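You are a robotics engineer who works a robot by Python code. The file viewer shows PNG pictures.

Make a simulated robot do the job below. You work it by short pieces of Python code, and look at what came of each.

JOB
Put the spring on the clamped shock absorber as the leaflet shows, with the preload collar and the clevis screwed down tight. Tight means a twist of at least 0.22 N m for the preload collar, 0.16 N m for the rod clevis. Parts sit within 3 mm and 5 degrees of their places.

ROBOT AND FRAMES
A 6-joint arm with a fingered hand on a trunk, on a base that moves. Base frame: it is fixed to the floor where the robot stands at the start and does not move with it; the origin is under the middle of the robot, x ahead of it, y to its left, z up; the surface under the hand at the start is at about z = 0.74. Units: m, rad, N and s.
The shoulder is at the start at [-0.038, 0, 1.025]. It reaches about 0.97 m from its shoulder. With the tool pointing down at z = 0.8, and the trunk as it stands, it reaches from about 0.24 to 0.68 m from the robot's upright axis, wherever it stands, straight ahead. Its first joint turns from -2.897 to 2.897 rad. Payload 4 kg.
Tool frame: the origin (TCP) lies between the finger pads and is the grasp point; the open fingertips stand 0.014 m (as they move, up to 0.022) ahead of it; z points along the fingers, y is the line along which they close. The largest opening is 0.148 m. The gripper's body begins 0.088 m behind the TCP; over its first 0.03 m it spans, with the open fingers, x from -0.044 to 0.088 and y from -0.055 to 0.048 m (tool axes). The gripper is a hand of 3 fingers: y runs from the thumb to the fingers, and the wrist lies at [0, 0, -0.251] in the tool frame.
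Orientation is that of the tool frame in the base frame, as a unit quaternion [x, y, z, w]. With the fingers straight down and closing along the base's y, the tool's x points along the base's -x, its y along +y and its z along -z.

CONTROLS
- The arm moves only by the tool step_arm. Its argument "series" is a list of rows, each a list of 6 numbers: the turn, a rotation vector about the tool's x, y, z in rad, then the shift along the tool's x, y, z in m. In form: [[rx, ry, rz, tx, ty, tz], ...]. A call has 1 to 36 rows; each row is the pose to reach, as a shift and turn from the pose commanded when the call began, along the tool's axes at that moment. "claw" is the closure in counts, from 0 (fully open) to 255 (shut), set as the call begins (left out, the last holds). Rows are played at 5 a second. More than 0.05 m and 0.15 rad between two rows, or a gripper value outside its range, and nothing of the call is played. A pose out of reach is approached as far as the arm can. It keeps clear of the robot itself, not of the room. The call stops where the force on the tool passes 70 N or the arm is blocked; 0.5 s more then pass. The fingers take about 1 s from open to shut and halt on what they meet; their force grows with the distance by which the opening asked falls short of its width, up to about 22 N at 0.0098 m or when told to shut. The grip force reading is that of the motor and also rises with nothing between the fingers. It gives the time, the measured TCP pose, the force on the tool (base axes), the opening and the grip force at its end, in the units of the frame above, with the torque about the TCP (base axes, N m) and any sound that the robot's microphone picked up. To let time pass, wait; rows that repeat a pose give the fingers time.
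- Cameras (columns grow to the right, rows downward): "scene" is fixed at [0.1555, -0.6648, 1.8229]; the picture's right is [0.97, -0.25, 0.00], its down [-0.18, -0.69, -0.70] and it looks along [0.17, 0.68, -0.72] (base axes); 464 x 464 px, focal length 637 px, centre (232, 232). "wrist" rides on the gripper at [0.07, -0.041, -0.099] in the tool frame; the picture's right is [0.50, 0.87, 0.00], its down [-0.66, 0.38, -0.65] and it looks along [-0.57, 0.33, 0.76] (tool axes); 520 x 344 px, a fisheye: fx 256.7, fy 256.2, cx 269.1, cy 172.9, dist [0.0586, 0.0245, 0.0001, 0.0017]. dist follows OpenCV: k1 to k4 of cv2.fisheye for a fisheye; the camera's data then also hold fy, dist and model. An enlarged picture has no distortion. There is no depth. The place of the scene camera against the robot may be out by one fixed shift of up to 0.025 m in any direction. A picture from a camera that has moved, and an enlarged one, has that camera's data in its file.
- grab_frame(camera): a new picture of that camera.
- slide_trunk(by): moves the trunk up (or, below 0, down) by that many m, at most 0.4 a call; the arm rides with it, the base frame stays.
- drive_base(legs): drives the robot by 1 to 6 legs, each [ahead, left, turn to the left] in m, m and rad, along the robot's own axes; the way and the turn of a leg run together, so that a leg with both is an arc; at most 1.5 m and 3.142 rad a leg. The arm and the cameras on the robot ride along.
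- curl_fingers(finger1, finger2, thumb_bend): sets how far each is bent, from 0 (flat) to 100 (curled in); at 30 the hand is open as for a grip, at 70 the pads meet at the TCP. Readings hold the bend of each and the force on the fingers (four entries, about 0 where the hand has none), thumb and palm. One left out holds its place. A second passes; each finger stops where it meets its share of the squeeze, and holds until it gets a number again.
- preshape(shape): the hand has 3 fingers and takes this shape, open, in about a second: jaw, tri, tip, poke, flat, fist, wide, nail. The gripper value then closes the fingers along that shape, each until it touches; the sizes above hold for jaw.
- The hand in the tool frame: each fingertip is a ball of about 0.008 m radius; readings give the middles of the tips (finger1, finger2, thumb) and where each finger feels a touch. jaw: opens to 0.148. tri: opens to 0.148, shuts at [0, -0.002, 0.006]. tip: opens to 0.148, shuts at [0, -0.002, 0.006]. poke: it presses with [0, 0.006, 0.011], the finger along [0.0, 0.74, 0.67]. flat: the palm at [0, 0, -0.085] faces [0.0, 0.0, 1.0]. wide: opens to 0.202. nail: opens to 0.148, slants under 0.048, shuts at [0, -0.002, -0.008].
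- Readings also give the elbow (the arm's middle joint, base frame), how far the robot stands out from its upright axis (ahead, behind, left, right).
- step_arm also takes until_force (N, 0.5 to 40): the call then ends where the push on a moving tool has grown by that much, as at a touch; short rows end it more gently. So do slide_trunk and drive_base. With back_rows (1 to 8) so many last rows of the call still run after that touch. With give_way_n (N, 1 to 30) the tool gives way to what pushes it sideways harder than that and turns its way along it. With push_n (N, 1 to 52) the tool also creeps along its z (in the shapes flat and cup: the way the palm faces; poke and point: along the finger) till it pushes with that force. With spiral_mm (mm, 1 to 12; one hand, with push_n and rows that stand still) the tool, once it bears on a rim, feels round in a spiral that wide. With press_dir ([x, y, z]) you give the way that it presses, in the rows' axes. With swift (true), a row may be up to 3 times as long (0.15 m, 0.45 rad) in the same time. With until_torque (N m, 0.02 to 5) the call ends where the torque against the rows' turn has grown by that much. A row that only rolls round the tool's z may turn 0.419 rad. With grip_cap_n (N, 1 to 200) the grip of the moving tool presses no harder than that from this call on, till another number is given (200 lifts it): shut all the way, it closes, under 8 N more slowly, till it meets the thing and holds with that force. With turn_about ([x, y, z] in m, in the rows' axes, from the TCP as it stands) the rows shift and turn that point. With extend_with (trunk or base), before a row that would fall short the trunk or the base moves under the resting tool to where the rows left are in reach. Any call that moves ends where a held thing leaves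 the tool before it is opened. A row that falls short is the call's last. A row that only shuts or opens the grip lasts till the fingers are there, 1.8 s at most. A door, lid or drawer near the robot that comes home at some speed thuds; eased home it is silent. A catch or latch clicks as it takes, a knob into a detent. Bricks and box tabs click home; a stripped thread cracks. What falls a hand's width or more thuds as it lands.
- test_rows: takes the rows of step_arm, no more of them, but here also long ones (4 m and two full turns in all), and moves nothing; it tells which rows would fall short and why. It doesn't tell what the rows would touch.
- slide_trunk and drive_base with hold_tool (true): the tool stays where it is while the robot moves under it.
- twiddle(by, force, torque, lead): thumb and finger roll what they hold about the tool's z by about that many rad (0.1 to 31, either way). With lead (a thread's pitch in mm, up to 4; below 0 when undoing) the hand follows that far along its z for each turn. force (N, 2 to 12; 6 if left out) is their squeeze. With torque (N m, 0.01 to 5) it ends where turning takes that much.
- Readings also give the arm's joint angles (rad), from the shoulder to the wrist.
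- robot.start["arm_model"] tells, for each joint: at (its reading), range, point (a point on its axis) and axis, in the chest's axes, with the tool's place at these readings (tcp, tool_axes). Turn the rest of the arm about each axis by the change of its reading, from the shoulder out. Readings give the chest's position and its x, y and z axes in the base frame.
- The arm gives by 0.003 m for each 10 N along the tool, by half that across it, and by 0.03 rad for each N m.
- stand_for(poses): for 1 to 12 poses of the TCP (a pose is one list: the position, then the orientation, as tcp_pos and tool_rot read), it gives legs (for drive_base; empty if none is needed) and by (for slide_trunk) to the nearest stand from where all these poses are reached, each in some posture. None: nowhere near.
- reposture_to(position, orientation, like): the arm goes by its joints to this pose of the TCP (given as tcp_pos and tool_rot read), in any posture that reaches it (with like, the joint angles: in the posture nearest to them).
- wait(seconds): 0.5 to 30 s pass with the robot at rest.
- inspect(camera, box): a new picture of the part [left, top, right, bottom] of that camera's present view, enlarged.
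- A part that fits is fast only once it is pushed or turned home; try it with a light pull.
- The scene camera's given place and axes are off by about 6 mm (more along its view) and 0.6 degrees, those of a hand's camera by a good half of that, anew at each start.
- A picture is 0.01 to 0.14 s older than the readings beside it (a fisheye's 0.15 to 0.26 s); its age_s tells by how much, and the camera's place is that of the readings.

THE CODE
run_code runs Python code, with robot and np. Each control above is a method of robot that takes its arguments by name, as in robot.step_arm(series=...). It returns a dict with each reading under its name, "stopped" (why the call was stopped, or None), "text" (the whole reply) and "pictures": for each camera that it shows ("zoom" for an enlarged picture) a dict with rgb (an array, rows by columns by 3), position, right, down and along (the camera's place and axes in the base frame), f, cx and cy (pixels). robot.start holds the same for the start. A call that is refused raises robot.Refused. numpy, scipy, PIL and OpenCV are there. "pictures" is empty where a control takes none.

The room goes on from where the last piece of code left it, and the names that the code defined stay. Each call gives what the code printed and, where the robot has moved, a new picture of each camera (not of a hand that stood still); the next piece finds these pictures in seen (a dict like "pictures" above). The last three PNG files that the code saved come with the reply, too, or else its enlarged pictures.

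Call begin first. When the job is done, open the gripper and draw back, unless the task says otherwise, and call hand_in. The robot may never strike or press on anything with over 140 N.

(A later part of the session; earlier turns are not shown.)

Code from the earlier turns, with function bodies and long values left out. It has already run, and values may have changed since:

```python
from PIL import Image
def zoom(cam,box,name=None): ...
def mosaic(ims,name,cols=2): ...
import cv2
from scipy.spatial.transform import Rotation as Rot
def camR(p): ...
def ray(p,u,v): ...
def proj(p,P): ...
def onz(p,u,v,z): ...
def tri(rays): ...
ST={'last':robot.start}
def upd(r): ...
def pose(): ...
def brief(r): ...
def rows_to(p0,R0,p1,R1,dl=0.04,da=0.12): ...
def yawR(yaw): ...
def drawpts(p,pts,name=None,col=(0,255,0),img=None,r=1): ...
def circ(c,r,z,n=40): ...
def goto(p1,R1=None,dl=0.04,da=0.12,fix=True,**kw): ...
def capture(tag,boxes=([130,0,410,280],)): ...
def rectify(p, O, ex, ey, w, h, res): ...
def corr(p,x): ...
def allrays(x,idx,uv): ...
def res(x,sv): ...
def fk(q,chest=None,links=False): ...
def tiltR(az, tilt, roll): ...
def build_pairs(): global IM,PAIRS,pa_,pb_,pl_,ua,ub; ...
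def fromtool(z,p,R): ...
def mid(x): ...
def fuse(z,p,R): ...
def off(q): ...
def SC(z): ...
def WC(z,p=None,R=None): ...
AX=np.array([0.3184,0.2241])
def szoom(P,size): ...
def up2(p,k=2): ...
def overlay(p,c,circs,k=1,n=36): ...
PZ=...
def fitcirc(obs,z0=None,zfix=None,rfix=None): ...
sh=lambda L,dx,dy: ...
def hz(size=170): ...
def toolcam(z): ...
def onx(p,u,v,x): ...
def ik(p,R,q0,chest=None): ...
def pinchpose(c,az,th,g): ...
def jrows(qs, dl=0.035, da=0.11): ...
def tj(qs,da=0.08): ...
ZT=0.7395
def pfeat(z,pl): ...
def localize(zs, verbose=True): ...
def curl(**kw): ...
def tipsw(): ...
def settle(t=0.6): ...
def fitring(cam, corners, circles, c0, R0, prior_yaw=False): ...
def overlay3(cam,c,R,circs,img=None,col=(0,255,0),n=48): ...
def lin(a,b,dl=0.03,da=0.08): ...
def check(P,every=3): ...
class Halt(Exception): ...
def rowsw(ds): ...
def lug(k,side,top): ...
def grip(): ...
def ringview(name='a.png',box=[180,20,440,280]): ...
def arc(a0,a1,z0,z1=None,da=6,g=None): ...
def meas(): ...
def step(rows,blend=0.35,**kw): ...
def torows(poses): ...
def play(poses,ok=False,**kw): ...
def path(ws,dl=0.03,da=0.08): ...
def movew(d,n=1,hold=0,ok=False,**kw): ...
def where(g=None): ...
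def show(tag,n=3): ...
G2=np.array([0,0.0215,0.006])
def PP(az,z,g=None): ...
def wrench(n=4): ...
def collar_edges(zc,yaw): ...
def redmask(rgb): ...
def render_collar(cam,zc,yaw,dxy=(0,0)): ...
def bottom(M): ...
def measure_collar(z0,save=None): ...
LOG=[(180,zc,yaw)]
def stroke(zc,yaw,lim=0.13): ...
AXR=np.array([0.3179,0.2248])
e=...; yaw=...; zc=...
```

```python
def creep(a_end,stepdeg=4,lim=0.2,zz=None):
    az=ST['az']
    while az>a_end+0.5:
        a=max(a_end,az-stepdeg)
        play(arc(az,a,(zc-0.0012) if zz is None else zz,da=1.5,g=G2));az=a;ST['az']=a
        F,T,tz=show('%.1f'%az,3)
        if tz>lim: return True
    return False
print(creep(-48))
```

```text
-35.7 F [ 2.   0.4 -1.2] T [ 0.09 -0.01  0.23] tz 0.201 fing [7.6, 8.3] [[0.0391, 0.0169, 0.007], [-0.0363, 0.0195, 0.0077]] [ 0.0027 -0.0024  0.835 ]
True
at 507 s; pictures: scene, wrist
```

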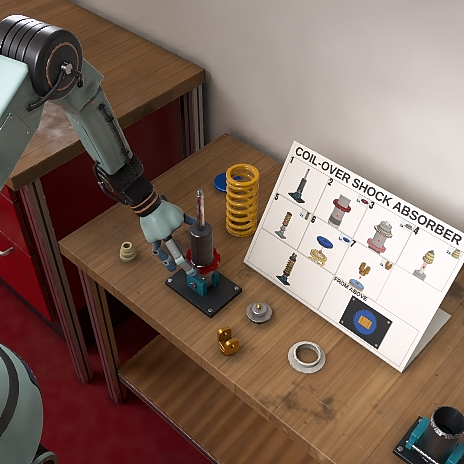

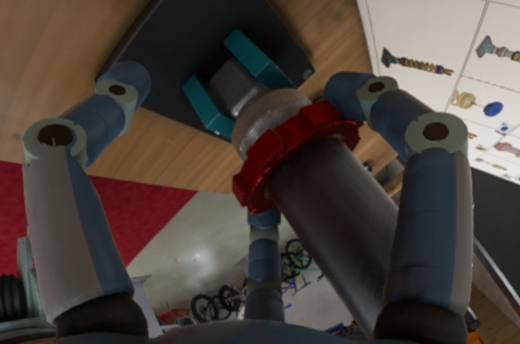

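```python
print(creep(-50,1.0,0.31))
F,T,tz=show('final',8);print(ST['last']['text'])
```

```text
-36.7 F [ 2.  -1.8 -0.1] T [ 0.14 -0.06  0.21] tz 0.214 fing [6.8, 9.4] [[0.0391, 0.0169, 0.007], [-0.037, 0.0211, 0.0075]] [ 0.002  -0.0007  0.834 ]
-37.7 F [ 2.4 -1.3 -2. ] T [ 0.14 -0.04  0.22] tz 0.207 fing [7.3, 9.2] [[0.0391, 0.0169, 0.007], [-0.037, 0.0211, 0.0075]] [ 0.0022 -0.0004  0.8345]
-38.7 F [ 2.4 -1.8 -0.4] T [ 0.16 -0.07  0.24] tz 0.239 fing [7.3, 9.5] [[0.0391, 0.0169, 0.007], [-0.037, 0.0222, 0.0065]] [ 0.0018 -0.0013  0.8347]
-39.7 F [ 2.9 -2.2 -0.1] T [ 0.16 -0.04  0.27] tz 0.268 fing [7.5, 9.8] [[0.0391, 0.0169, 0.007], [-0.037, 0.0222, 0.0065]] [ 0.0017 -0.0012  0.8347]
-40.7 F [ 3.4 -1.9 -1.4] T [ 0.17 -0.02  0.28] tz 0.260 fing [7.7, 9.4] [[0.0391, 0.0169, 0.007], [-0.037, 0.0222, 0.0065]] [0.0012 0.0005 0.8349]
-41.7 F [ 2.6 -2.9 -0.5] T [ 0.17 -0.05  0.28] tz 0.283 fing [7.3, 10.2] [[0.0391, 0.0169, 0.007], [-0.037, 0.0222, 0.0065]] [0.0012 0.0001 0.8346]
-42.7 F [ 3.3 -1.8 -2.2] T [ 0.21 -0.04  0.31] tz 0.290 fing [7.9, 9.1] [[0.0391, 0.0169, 0.007], [-0.037, 0.0222, 0.0065]] [ 0.0017 -0.0005  0.8344]
-43.7 F [ 3.3 -1.2 -2.4] T [ 0.2  -0.08  0.34] tz 0.309 fing [8.3, 9.0] [[0.039, 0.0158, 0.0075], [-0.037, 0.0222, 0.0065]] [ 0.0017 -0.0004  0.8347]
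-44.7 F [ 2.8 -1.1 -0.9] T [ 0.18 -0.06  0.35] tz 0.323 fing [8.6, 9.4] [[0.039, 0.0158, 0.0075], [-0.037, 0.0222, 0.0065]] [ 0.0016 -0.001   0.8345]
True
final F [ 2.9 -1.3 -0.9] T [ 0.17 -0.06  0.34] tz 0.317 fing [8.5, 9.5] [[0.039, 0.0158, 0.0075], [-0.037, 0.0222, 0.0065]] [ 0.0016 -0.001   0.8345]
time_s: 528.4
tcp_pos: [0.3037, 0.2397, 0.8243]
tool_rot: [0.874, 0.369, 0.124, 0.291]
ft_force: [2.3, -1.2, -1.5]
mean force: [2.79, -1.19, -0.82]
ft_torque: [0.16, -0.07, 0.36]
grip_width: 0.0783
grasp_force: 9.1
shape: fingers
bend: [51.0, 51.0, 40.0]
finger forces: [8.5, 9.5, 0.0, 0.0, 0.1, 0.0]
fingertips: [[0.039, 0.0158, 0.0075], [-0.037, 0.0222, 0.0065], [0.0002, -0.0674, 0.0058]]
touch: [[0.0346, 0.0182, 0.0073], [-0.0368, 0.0224, 0.0039], -]
joint angles: [-0.204, 0.897, 0.0, 1.768, 2.046, -0.763, -0.572]
elbow: [0.0871, 0.2165, 1.3323]
trunk travel left (down, up): [-0.304, 0.013]
robot x, y, heading: [-0.1235, -0.0182, 0.629]
stands out: [0.576, 0.26, 0.333, 0.26]
chest position: [-0.1624, -0.0452, 1.1598]
chest axes: [[0.8041, 0.5872, -0.0926], [-0.5897, 0.8076, 0.0002], [0.0749, 0.0544, 0.9957]]
at 528 s; pictures: scene, wrist
```

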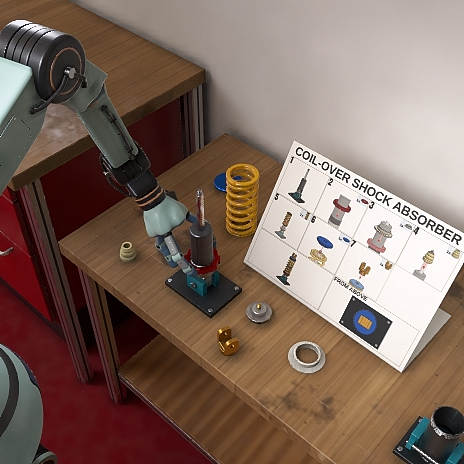

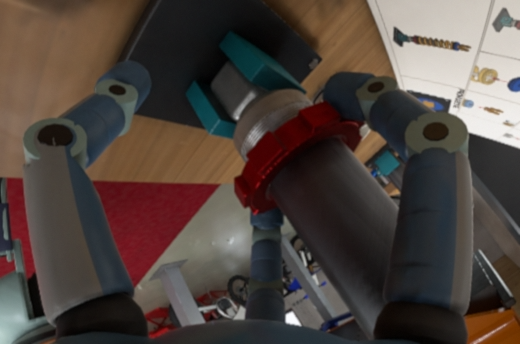

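```python
print(creep(-48,1.0,0.35))
F,T,tz=show('final',6)
a=ST['az'];play(arc(a,a+6,zc-0.0005,da=1.5,g=G2));ST['az']=a+6;show('unwound')
r=curl(finger1=40,finger2=40);settle()
play(arc(ST['az'],-48,zc,da=3));ST['az']=-48
zc,yaw,e=measure_collar(zc,'a.png');print(zc,yaw,e)
```

```text
-45.7 F [ 2.2 -1.2 -0.5] T [ 0.19 -0.1   0.31] tz 0.290 fing [8.6, 9.7] [[0.0389, 0.0154, 0.0059], [-0.037, 0.0222, 0.0065]] [ 0.0021 -0.0013  0.8344]
-46.7 F [ 2.8 -2.3 -1.9] T [ 0.2  -0.06  0.35] tz 0.336 fing [8.3, 10.3] [[0.0389, 0.0154, 0.0059], [-0.037, 0.0225, 0.0075]] [ 0.002  -0.0015  0.8342]
-47.7 F [ 4.1 -3.1 -2.4] T [ 0.23 -0.08  0.36] tz 0.338 fing [8.0, 10.7] [[0.0389, 0.0154, 0.0059], [-0.0373, 0.0228, 0.0077]] [ 0.0014 -0.0005  0.8339]
False
final F [ 4.1 -3.4 -2.4] T [ 0.23 -0.06  0.38] tz 0.358 fing [8.0, 10.6] [[0.0389, 0.0154, 0.0059], [-0.0373, 0.0228, 0.0077]] [ 0.0013 -0.0005  0.8339]
unwound F [ 2.7 -1.  -0.4] T [0.01 0.03 0.04] tz 0.014 fing [6.7, 8.1] [[0.0396, 0.0168, 0.007], [-0.0362, 0.0197, 0.0067]] [ 0.0015 -0.0006  0.8344]
bend [40.0, 40.0, 39.0] tips [[0.0546, 0.0306, 0.0067], [-0.0546, 0.0325, 0.0055], [0.0002, -0.0674, 0.0058]] F [0.0, 0.0, 0.0, 0.0, 0.0, 0.0] None []
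0.833390072429591 28.0 2.4272727272727272
at 543 s; pictures: scene, wrist, a.png
```

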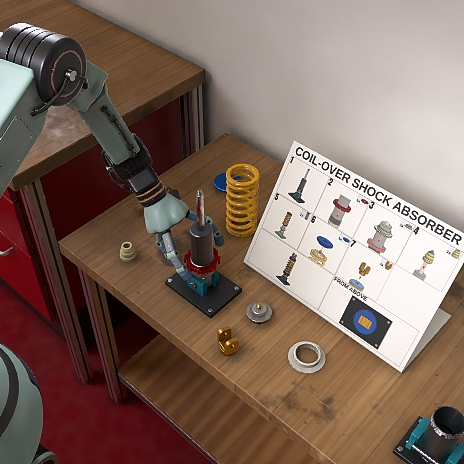

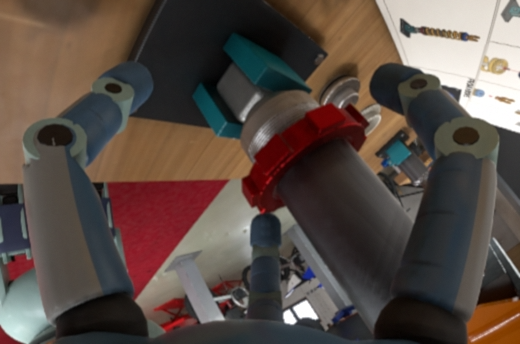

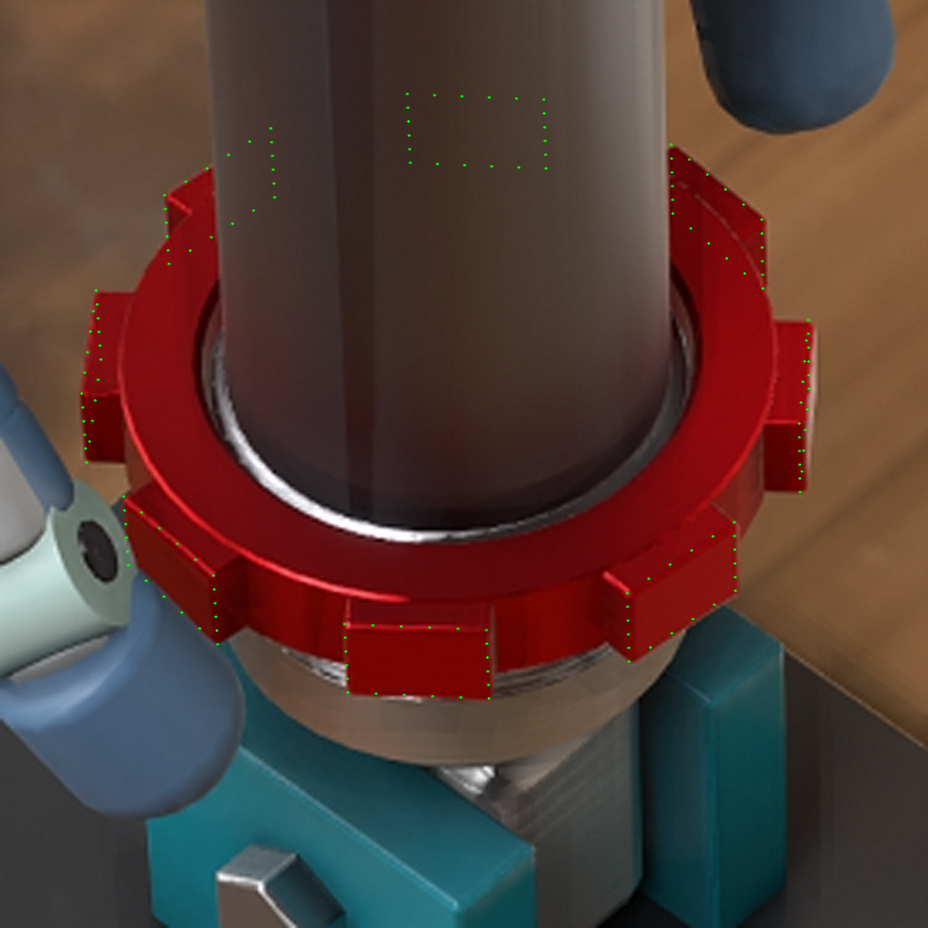

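```python
play(arc(-48,29,zc+0.002,da=6))
r=play(path([PP(29,0.95)],dl=0.012),until_force=4);print(r['joint angles'])
qa=np.array(r['joint angles'])
way=[[qa[0],0.22,0,2.28,0,-0.1,0],[qa[0],-0.02,0,2.2,0,0.25,0],[qa[0],-0.05,0,1.9,0,0.9,0]]
P=jrows(way,dl=0.015,da=0.05)
for p,R in P[::2]:
    tips=p+R.apply(np.array(r['fingertips'])); palm=p+R.apply([0,0.048,-0.085])
    print(np.round(p,3),'tips',np.round(np.hypot(*(tips[:,:2]-AX).T),3),np.round(tips[:,2],3),'palm',np.round(np.hypot(*(palm[:2]-AX)),3),round(palm[2],3))
print(robot.test_rows(series=torows(P)[:36])['text'])
```

```text
[0.117, 0.422, 0.0, 2.354, 0.012, -0.368, 0.007]
[0.301 0.216 0.955] tips [0.057 0.054 0.069] [0.968 0.97  0.91 ] palm 0.031 1.052
[0.308 0.221 0.984] tips [0.059 0.056 0.061] [0.997 1.    0.939] palm 0.024 1.081
[0.312 0.223 1.014] tips [0.062 0.057 0.056] [1.027 1.03  0.969] palm 0.02 1.111
[0.312 0.224 1.042] tips [0.062 0.057 0.055] [1.055 1.058 0.997] palm 0.019 1.139
[0.309 0.223 1.073] tips [0.062 0.055 0.059] [1.085 1.088 1.028] palm 0.021 1.17
[0.304 0.22  1.103] tips [0.06  0.053 0.065] [1.115 1.118 1.058] palm 0.026 1.2
[0.298 0.217 1.13 ] tips [0.059 0.051 0.073] [1.141 1.145 1.085] palm 0.032 1.227
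[0.292 0.214 1.148] tips [0.059 0.05  0.083] [1.157 1.16  1.109] palm 0.029 1.245
[0.282 0.209 1.17 ] tips [0.06  0.051 0.098] [1.176 1.179 1.137] palm 0.03 1.267
[0.269 0.201 1.196] tips [0.064 0.054 0.116] [1.198 1.201 1.169] palm 0.035 1.292
every row is in reach
fingertips at the last pose, as now bent (base frame): [[0.265, 0.264, 1.202], [0.32, 0.169, 1.204], [0.211, 0.17, 1.174]]
at 550 s; pictures: scene, wrist
```

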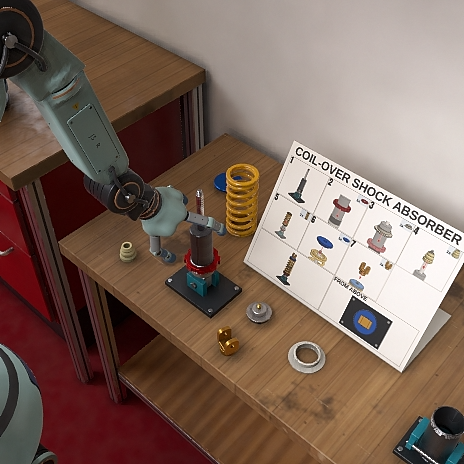

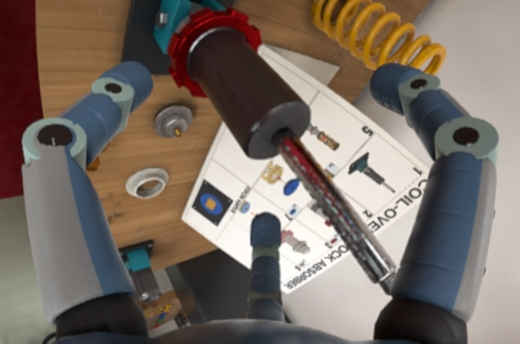

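```python
r=play(P);print(r['joint angles'])
r=upd(robot.preshape(shape='jaw'))
SEAT=np.array([0.4806,-0.001]);YW=np.radians(-70)
P=path([(np.array([0.40,0.06,1.15]),yawR(YW)),(np.array([SEAT[0]+0.025,SEAT[1]-0.02,0.85]),yawR(YW))],dl=0.03)
check(P,4);r=play(P);r=settle();print(r['joint angles'],r['fingertips'])
z=WC(zoom('wrist',[170,0,370,200]));Z=up2(z);Image.fromarray(Z['rgb']).save('a.png')
```

```text
[0.112, -0.059, 0.0, 1.911, -0.005, 0.892, 0.01]
0 [0.285 0.18  1.193] [ 0.18 -0.    1.86  0.03  0.94 -0.05] 0.0 arm-rod 0.317
4 [0.362 0.1   1.164] [ 0.41  0.24  1.6   0.06  1.13 -0.19] 0.0 arm-rod 0.31
8 [0.419 0.045 1.095] [ 0.52  0.48  1.44  0.05  1.15 -0.25] 0.0 arm-rod 0.295
12 [0.458 0.016 0.986] [ 0.57  0.69  1.39  0.06  0.98 -0.32] 0.0 arm-rod 0.271
16 [ 0.496 -0.014  0.877] [ 0.61  0.96  1.22  0.07  0.89 -0.37] 0.0 arm-rod 0.297
17 [ 0.506 -0.021  0.85 ] [ 0.62  1.03  1.16  0.07  0.88 -0.38] 0.0 arm-rod 0.295
[0.614, 1.031, 0.0, 1.148, 0.068, 0.887, -0.375] [[0.0715, 0.0406, 0.0058], [-0.0706, 0.0403, 0.0062], [-0.0001, -0.0825, 0.0061]]
at 560 s; pictures: scene, wrist, a.png
```

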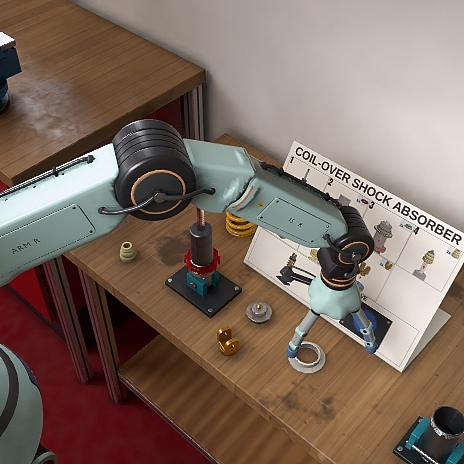

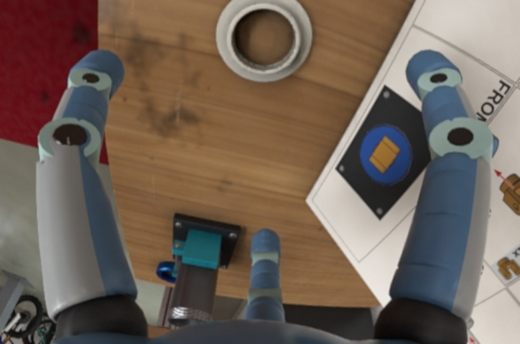

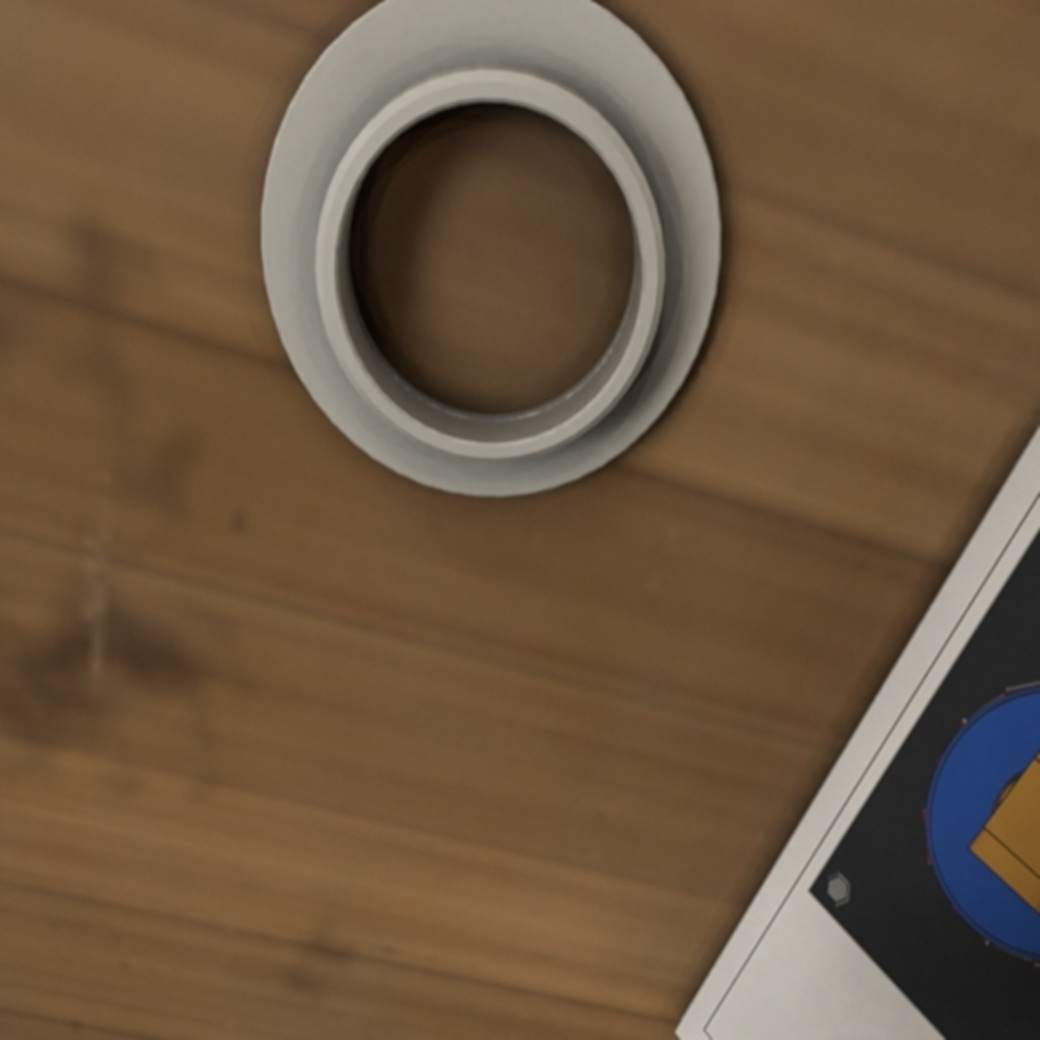

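```python
print('flange',fitcirc([(Z,[(262,225),(290,370),(380,465),(495,496),(620,457),(700,345),(721,230),(680,80),(300,85)])],zfix=ZT+0.0035))
print('in top',fitcirc([(Z,[(337,270),(385,140),(490,100),(600,150),(642,270),(600,390),(490,441),(380,390)])],zfix=0.754))
print('out top',fitcirc([(Z,[(316,265),(370,120),(490,68),(612,125),(664,270),(615,402),(490,458),(365,400)])],zfix=0.753))
s=up2(szoom([*SEAT,0.745],46));
im=overlay3(s,np.r_[0.4805,-0.0012,0],Rot.identity(),[(0.037,ZT),(0.037,ZT+0.004),(0.0266,ZT+0.004),(0.0266,ZT+0.0135),(0.0232,ZT+0.014)])
Image.fromarray(im).save('a.png')
s=up2(PZ['seat']);im=overlay3(s,np.r_[0.4805,-0.0012,0],Rot.identity(),[(0.037,ZT),(0.037,ZT+0.004),(0.0266,ZT+0.004),(0.0266,ZT+0.0135),(0.0232,ZT+0.014)])
Image.fromarray(im).save('a.png')
Image.fromarray(up2(zoom('scene',[272,250,304,292]))['rgb']).save('b.png')
```

```text
flange (array([ 0.4807, -0.0007,  0.0374,  0.743 ]), np.float64(0.0005929160047743604))
in top (array([ 0.4805, -0.0007,  0.0237,  0.754 ]), np.float64(0.0002801250215219639))
out top (array([ 0.4806, -0.0006,  0.027 ,  0.753 ]), np.float64(0.00023316727846766153))
at 560 s; pictures: a.png, b.png
```

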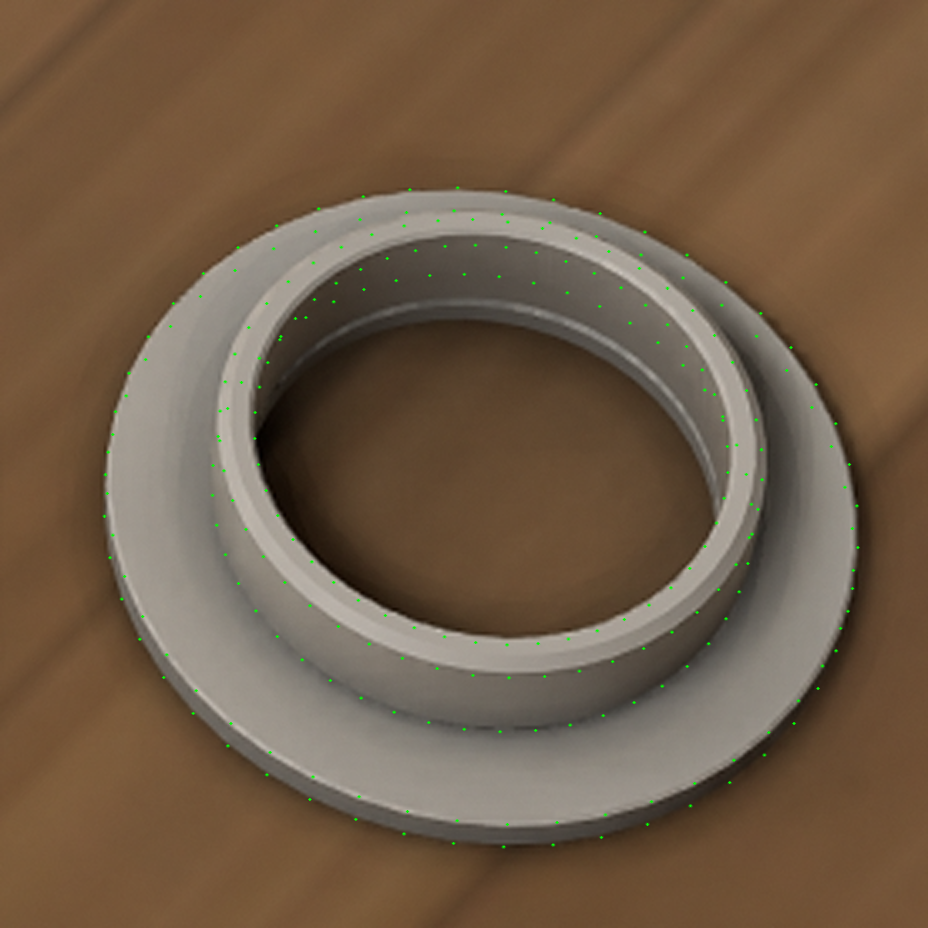

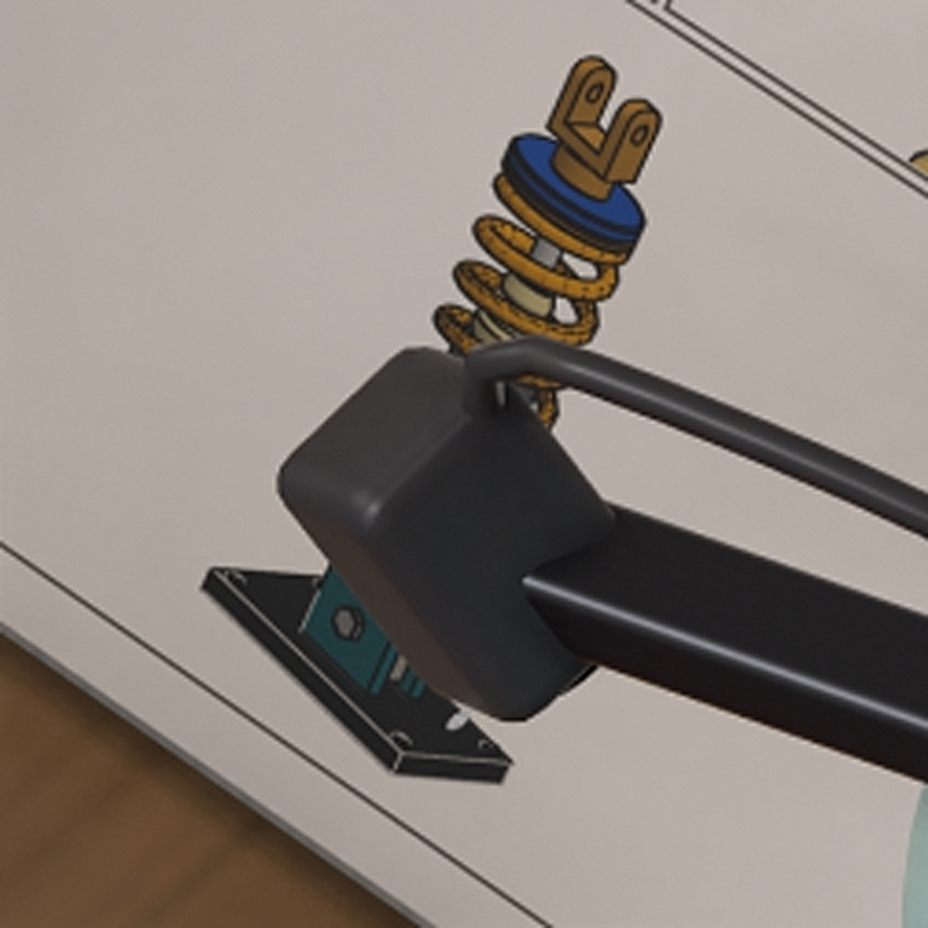

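```python
SEAT=np.array([0.4806,-0.0007]);G0=np.array([0,0,0.006])
def hold(n=3,**kw): return play([ST['cmd']]*n,**kw)
r=play(path([(np.r_[SEAT,0.80],yawR(YW))],dl=0.015),claw=148);r=hold();print(r['grip_width'],r['fingertips'])
r=play(path([(np.r_[SEAT,0.770],yawR(YW))],dl=0.01));r=play([(np.r_[SEAT,0.770],yawR(YW))]*2);r=settle()
z=WC(zoom('wrist',[150,50,380,280]));Z=up2(z)
im=overlay3(Z,np.r_[SEAT,0],Rot.identity(),[(0.037,ZT+0.004),(0.0266,ZT+0.014),(0.0234,ZT+0.015)]);drawpts(Z,tipsw(),img=im,r=3,col=(255,255,0));Image.fromarray(im).save('a.png')
print(where(G0),tipsw(),tipsw().mean(0))
s=up2(szoom([*SEAT,0.76],70));im=overlay3(s,np.r_[SEAT,0],Rot.identity(),[(0.037,ZT+0.004)]);drawpts(s,tipsw(),img=im,r=3,col=(255,255,0));Image.fromarray(im).save('b.png')
```

```text
0.0609 [[0.0324, 0.0191, 0.0054], [-0.0345, 0.0187, 0.0054], [0.0009, -0.0388, 0.006]]
[ 0.4808 -0.0013  0.764 ] [[ 0.4872  0.0356  0.764 ]
 [ 0.5096 -0.0275  0.7641]
 [ 0.4435 -0.0138  0.7636]] [ 0.4801 -0.0019  0.7639]
at 565 s; pictures: scene, wrist, a.png, b.png
```

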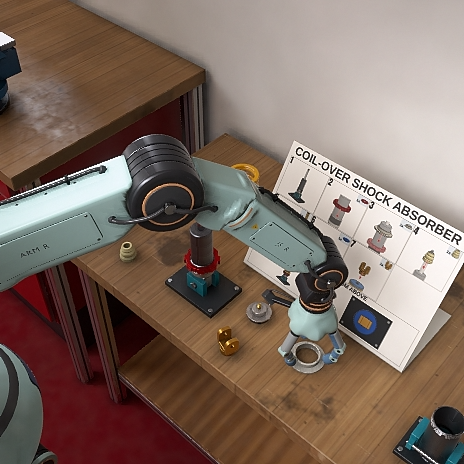

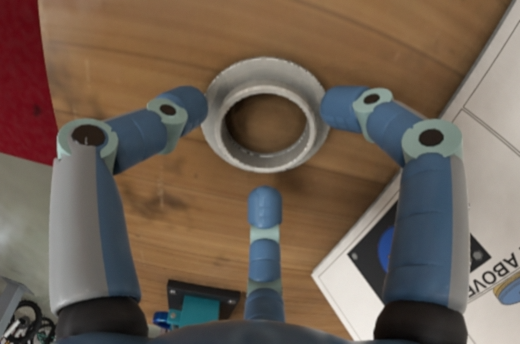

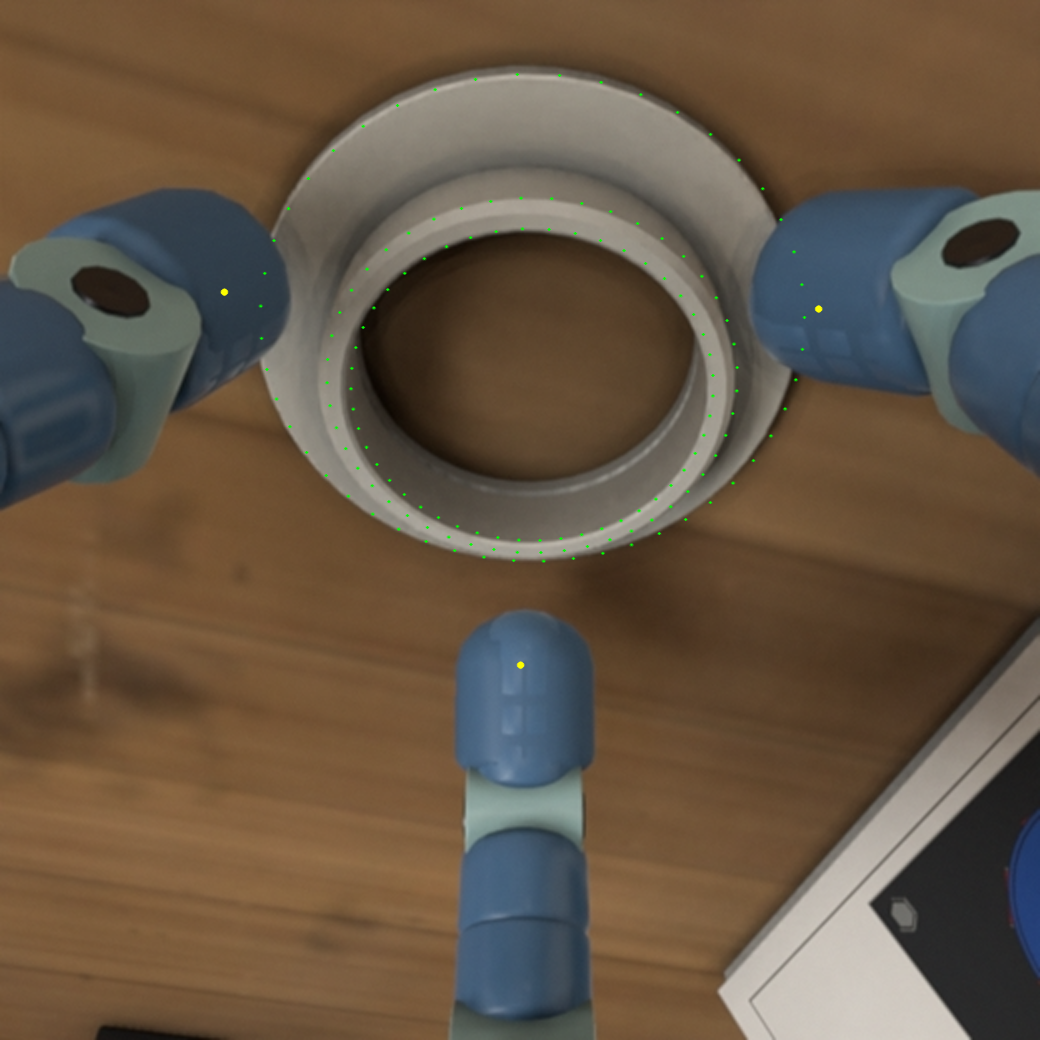

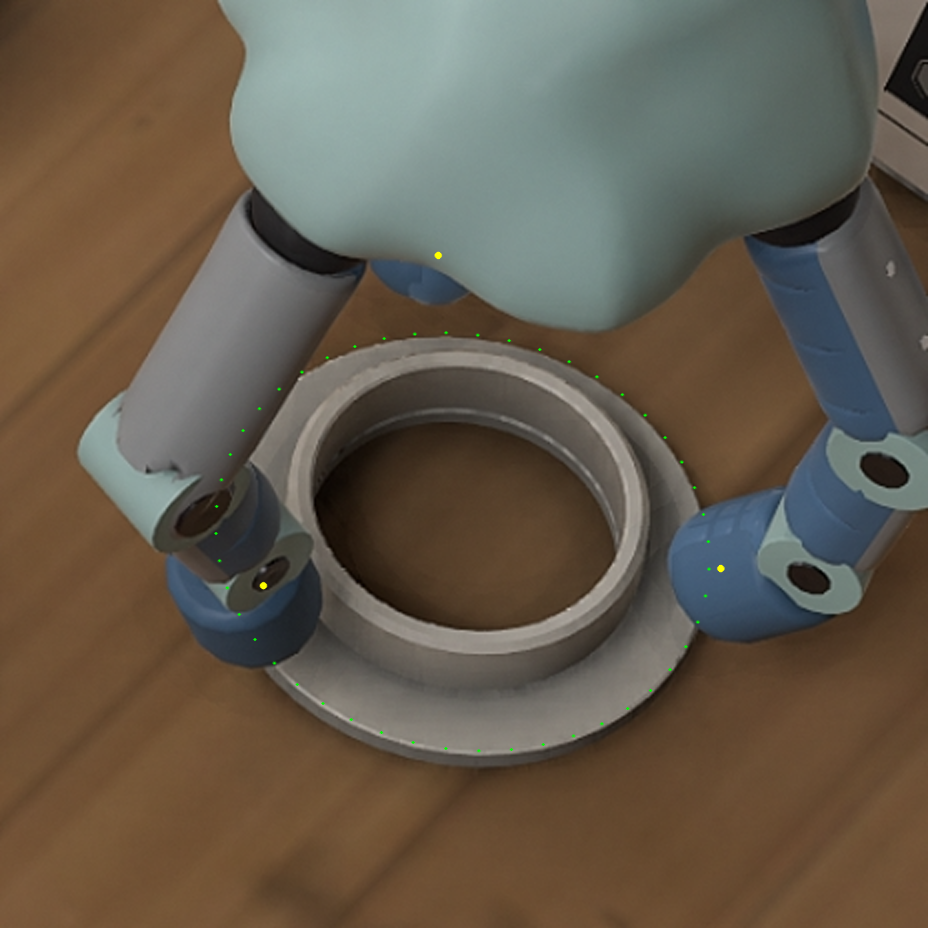

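```python
r=movew([0,0,-0.016],n=16,ok=True,until_force=1.8);print(where(G0),r['finger forces'],r.get('touch'),r['ft_force'])
r=movew([0,0,0.0008],n=1,hold=1);r=settle();grip()
r=hold(8,claw=255,grip_cap_n=10);r=settle();grip();print(r['grip_width'],r['grasp_force'])
r=movew([0,0,0.012],n=8);r=settle();grip()
z=WC(zoom('wrist',[180,70,350,240]));Z=up2(z);Image.fromarray(Z['rgb']).save('a.png')
s=up2(szoom(where(G0),60));Image.fromarray(s['rgb']).save('b.png')
```

```text
STOP stopped in row 15: the force on the tool changed by as much as was asked; the commanded pose now lies on the row's line, as far along as the tool got
[0.4814 0.0007 0.7514] [0.1, 0.2, 0.0, 0.0, 0.4, 0.1] [None, None, [0.0002, -0.0369, 0.0133]] [-0.2, -0.4, -0.3]
569.8 [0.4802, 0.0009, 0.7575] F [0.0, 0.0] [0.0, 0.1] [[0.0342, 0.0185, 0.0061], [-0.0345, 0.0187, 0.0054], [0.0005, -0.039, 0.006]] None [0.03, 0.26, 0.19]
572.8 [0.4802, 0.0008, 0.7577] F [9.2, 9.4] [9.4, 0.1] [[0.0309, 0.0187, 0.0063], [-0.0324, 0.0174, 0.0061], [0.0001, -0.0346, 0.0049]] [[0.0292, 0.0203, 0.0144], [-0.0335, 0.0147, 0.0151], [0.003, -0.0373, 0.0151]] [0.1, -0.43, 0.42]
0.0548 10.3
575.4 [0.4816, 0.0003, 0.77] F [9.1, 9.3] [9.3, 0.1] [[0.0309, 0.0187, 0.0063], [-0.0324, 0.0174, 0.0061], [0.0001, -0.0346, 0.0049]] [[0.0285, 0.0196, 0.0149], [-0.0336, 0.0152, 0.0153], [0.0015, -0.0372, 0.0143]] [0.26, 0.12, -0.22]
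at 575 s; pictures: scene, wrist, a.png, b.png
```

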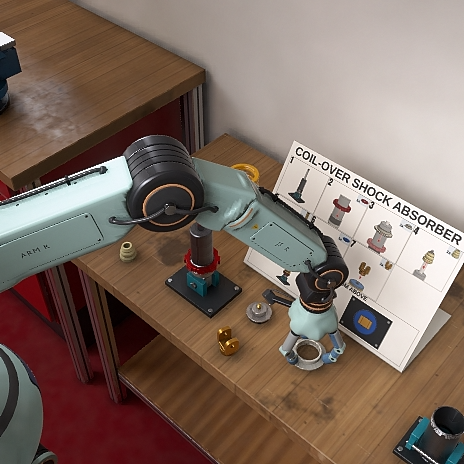

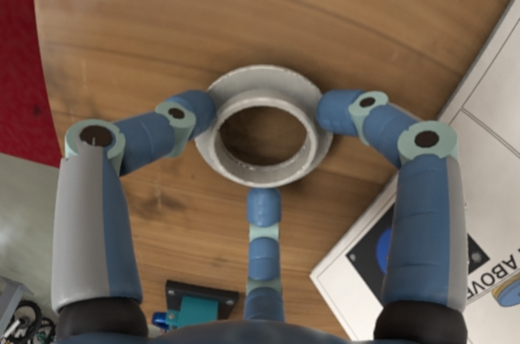

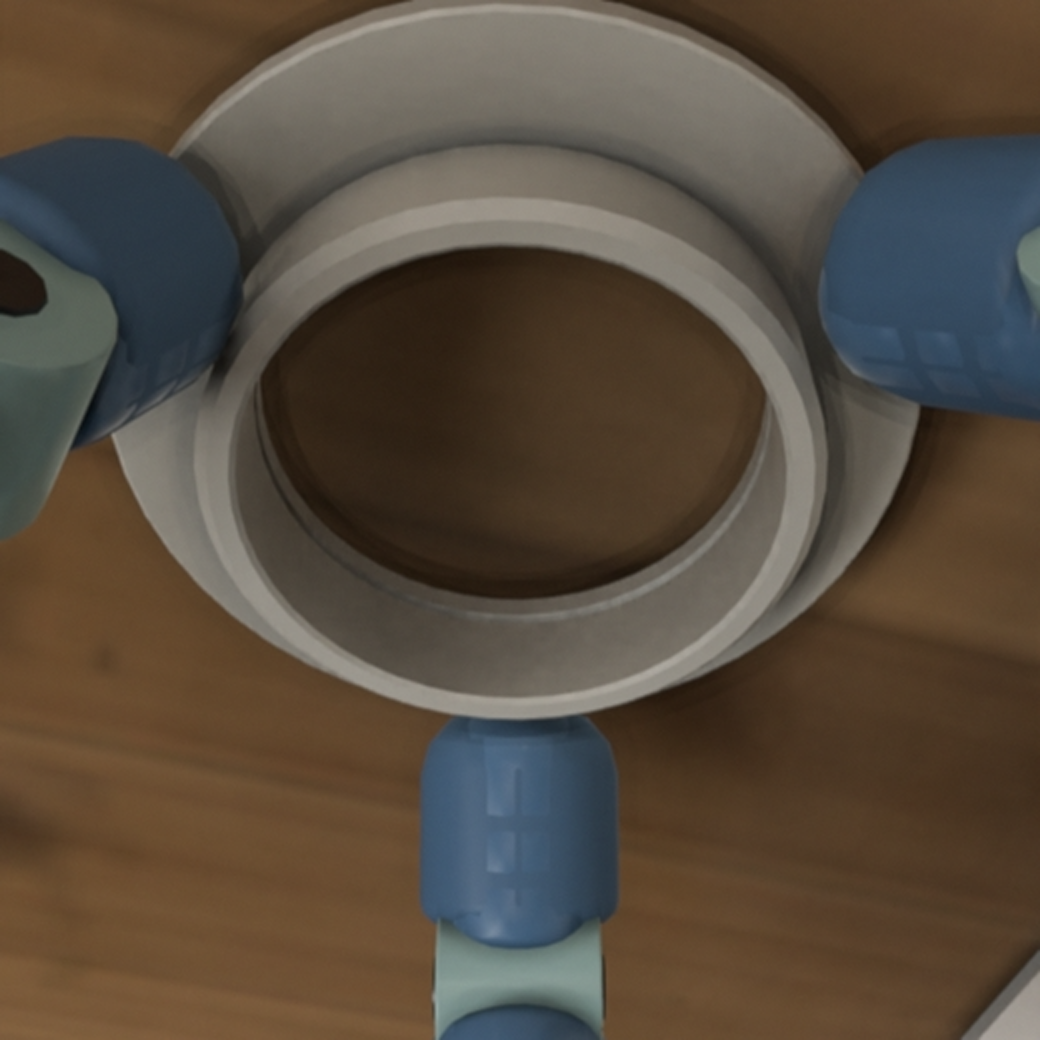

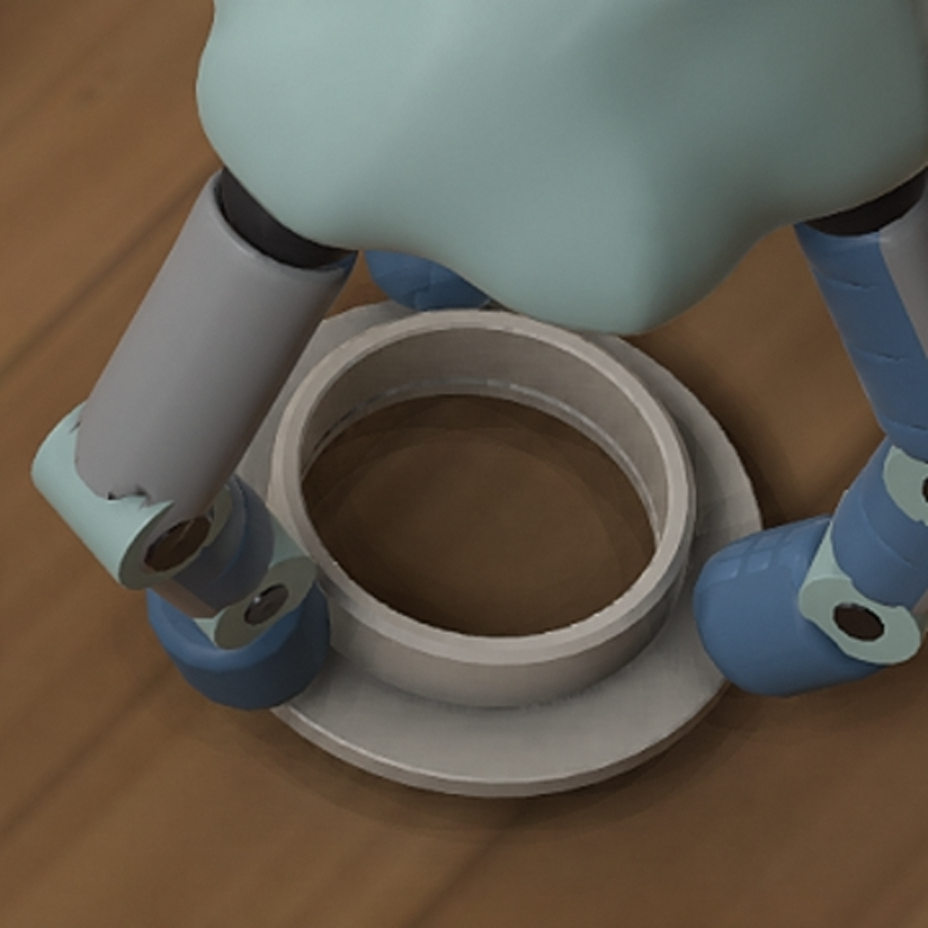

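```python
ims=[zoom('wrist',[180,60,350,230])['rgb']]
for k in range(2):
    p,R=ST['cmd']
    ds=[[0,0,0.016],[0,0,0.016],[0,0,0],[0,0,0],[0,0,0.016],[0,0,0.016],[0,0,0.002],[-0.02,0,0.002],[-0.02,0,0.002],[0,0,0.002],[0,-0.02,0.002],[0,-0.02,0.002],[0,0,0.002],[0,0,0]]
    r=play([(p+np.array(d,float),R) for d in ds]);r=settle(3);grip()
    ims.append(zoom('wrist',[180,60,350,230])['rgb'])
mosaic(ims,'a.png',3)
```

```text
581.6 [0.481, -0.001, 0.7698] F [9.0, 9.1] [9.3, 0.1] [[0.0309, 0.0187, 0.0063], [-0.0324, 0.0174, 0.0061], [0.0001, -0.0346, 0.0049]] [[0.0293, 0.0197, 0.015], [-0.0341, 0.0142, 0.0143], [0.0022, -0.0372, 0.0141]] [-0.04, -0.11, -0.17]
587.6 [0.4808, -0.0007, 0.7694] F [9.2, 8.9] [9.3, 0.0] [[0.0309, 0.0187, 0.0063], [-0.0324, 0.0174, 0.0061], [0.0001, -0.0346, 0.0049]] [[0.029, 0.0198, 0.0155], [-0.0331, 0.0149, 0.0153], [0.0019, -0.0364, 0.0138]] [0.0, 0.09, -0.22]
at 588 s; pictures: scene, wrist, a.png
```

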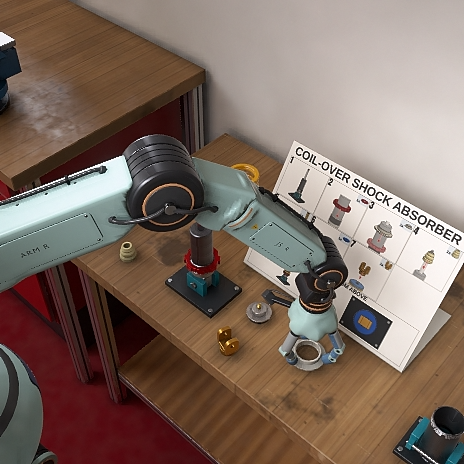

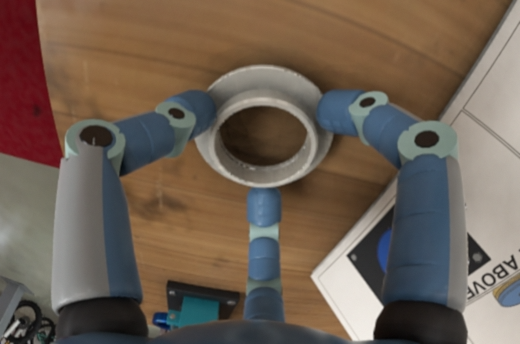

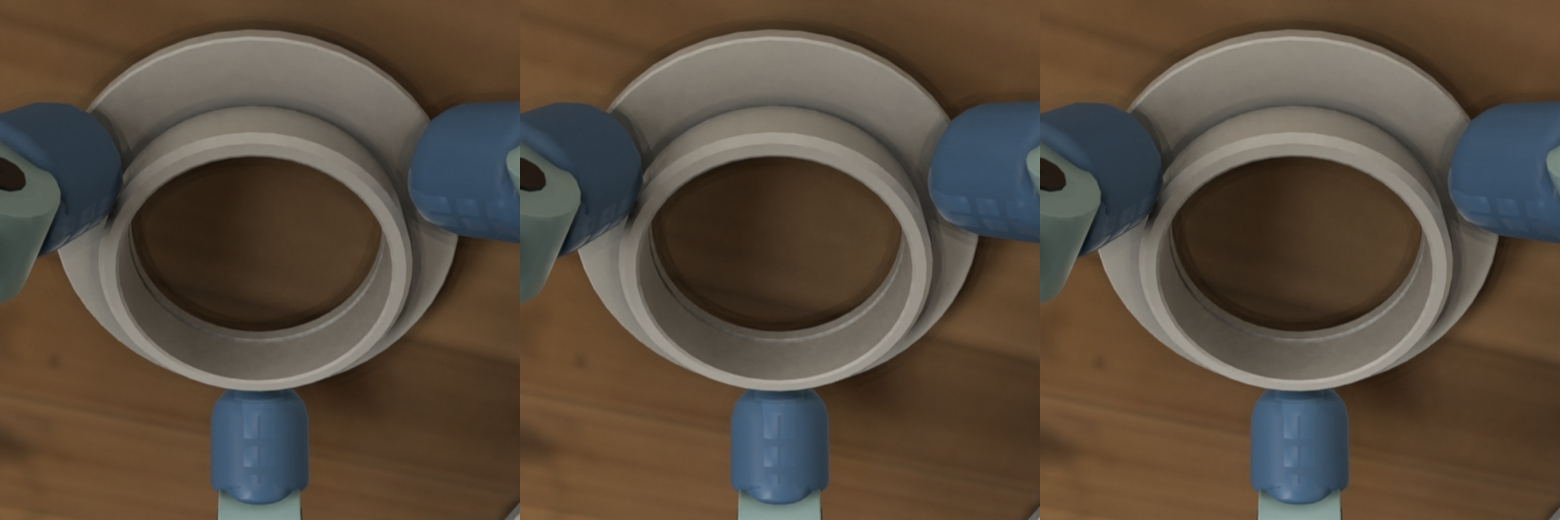

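```python
RV=yawR(YW)
r=play(path([(np.array([0.46,0.02,1.065]),RV)],dl=0.012));grip()
assert min(r['finger forces'][:2])>6
r=play(path([(np.r_[AXR,1.065],RV)],dl=0.012));grip()
r=play(path([(np.r_[AXR,0.951],RV)],dl=0.005),until_force=3);r=play([(np.r_[AXR,0.951],RV)]*2);r=settle();grip();print(r['joint angles'])
GS=np.array([0,0,0.018])
def seatview():
    global Z,s
    p,R=meas();c=p+R.apply(GS)
    Z=up2(WC(zoom('wrist',[185,50,345,210])));s=up2(szoom([*AX,0.93],56))
    for cam,n in ((Z,'a.png'),(s,'b.png')):
        im=overlay3(cam,np.r_[AX,0],Rot.identity(),[(0.0226,0.922),(0.007,0.923)],col=(255,255,0))
        overlay3(cam,c,Rot.identity(),[(0.037,0.004),(0.0234,0.015)],img=im)
        Image.fromarray(im).save(n)
seatview()
```

```text
593.1 [0.4591, 0.0198, 1.0647] F [9.1, 8.8] [9.3, 0.1] [[0.0309, 0.0187, 0.0063], [-0.0324, 0.0174, 0.0061], [0.0001, -0.0346, 0.0049]] [[0.0299, 0.02, 0.0158], [-0.0339, 0.0153, 0.0156], [0.0015, -0.037, 0.0136]] [-0.3, 0.5, 1.3]
597.9 [0.3165, 0.2253, 1.0654] F [9.2, 8.8] [9.1, 0.0] [[0.0309, 0.0187, 0.0063], [-0.0324, 0.0174, 0.0061], [0.0001, -0.0346, 0.0049]] [[0.0307, 0.0204, 0.0158], [-0.0339, 0.015, 0.0145], [0.0019, -0.0374, 0.0135]] [0.1, -0.8, -0.6]
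604.2 [0.318, 0.2242, 0.9509] F [8.9, 8.8] [9.1, 0.0] [[0.0309, 0.0187, 0.0063], [-0.0324, 0.0174, 0.0061], [0.0001, -0.0346, 0.0049]] [[0.0298, 0.0199, 0.0144], [-0.0334, 0.0153, 0.0147], [0.0023, -0.0375, 0.0139]] [0.14, -0.03, -0.24]
[0.126, 0.564, 0.0, 1.74, 0.017, 0.745, 0.143]
at 604 s; pictures: scene, wrist, a.png, b.png
```

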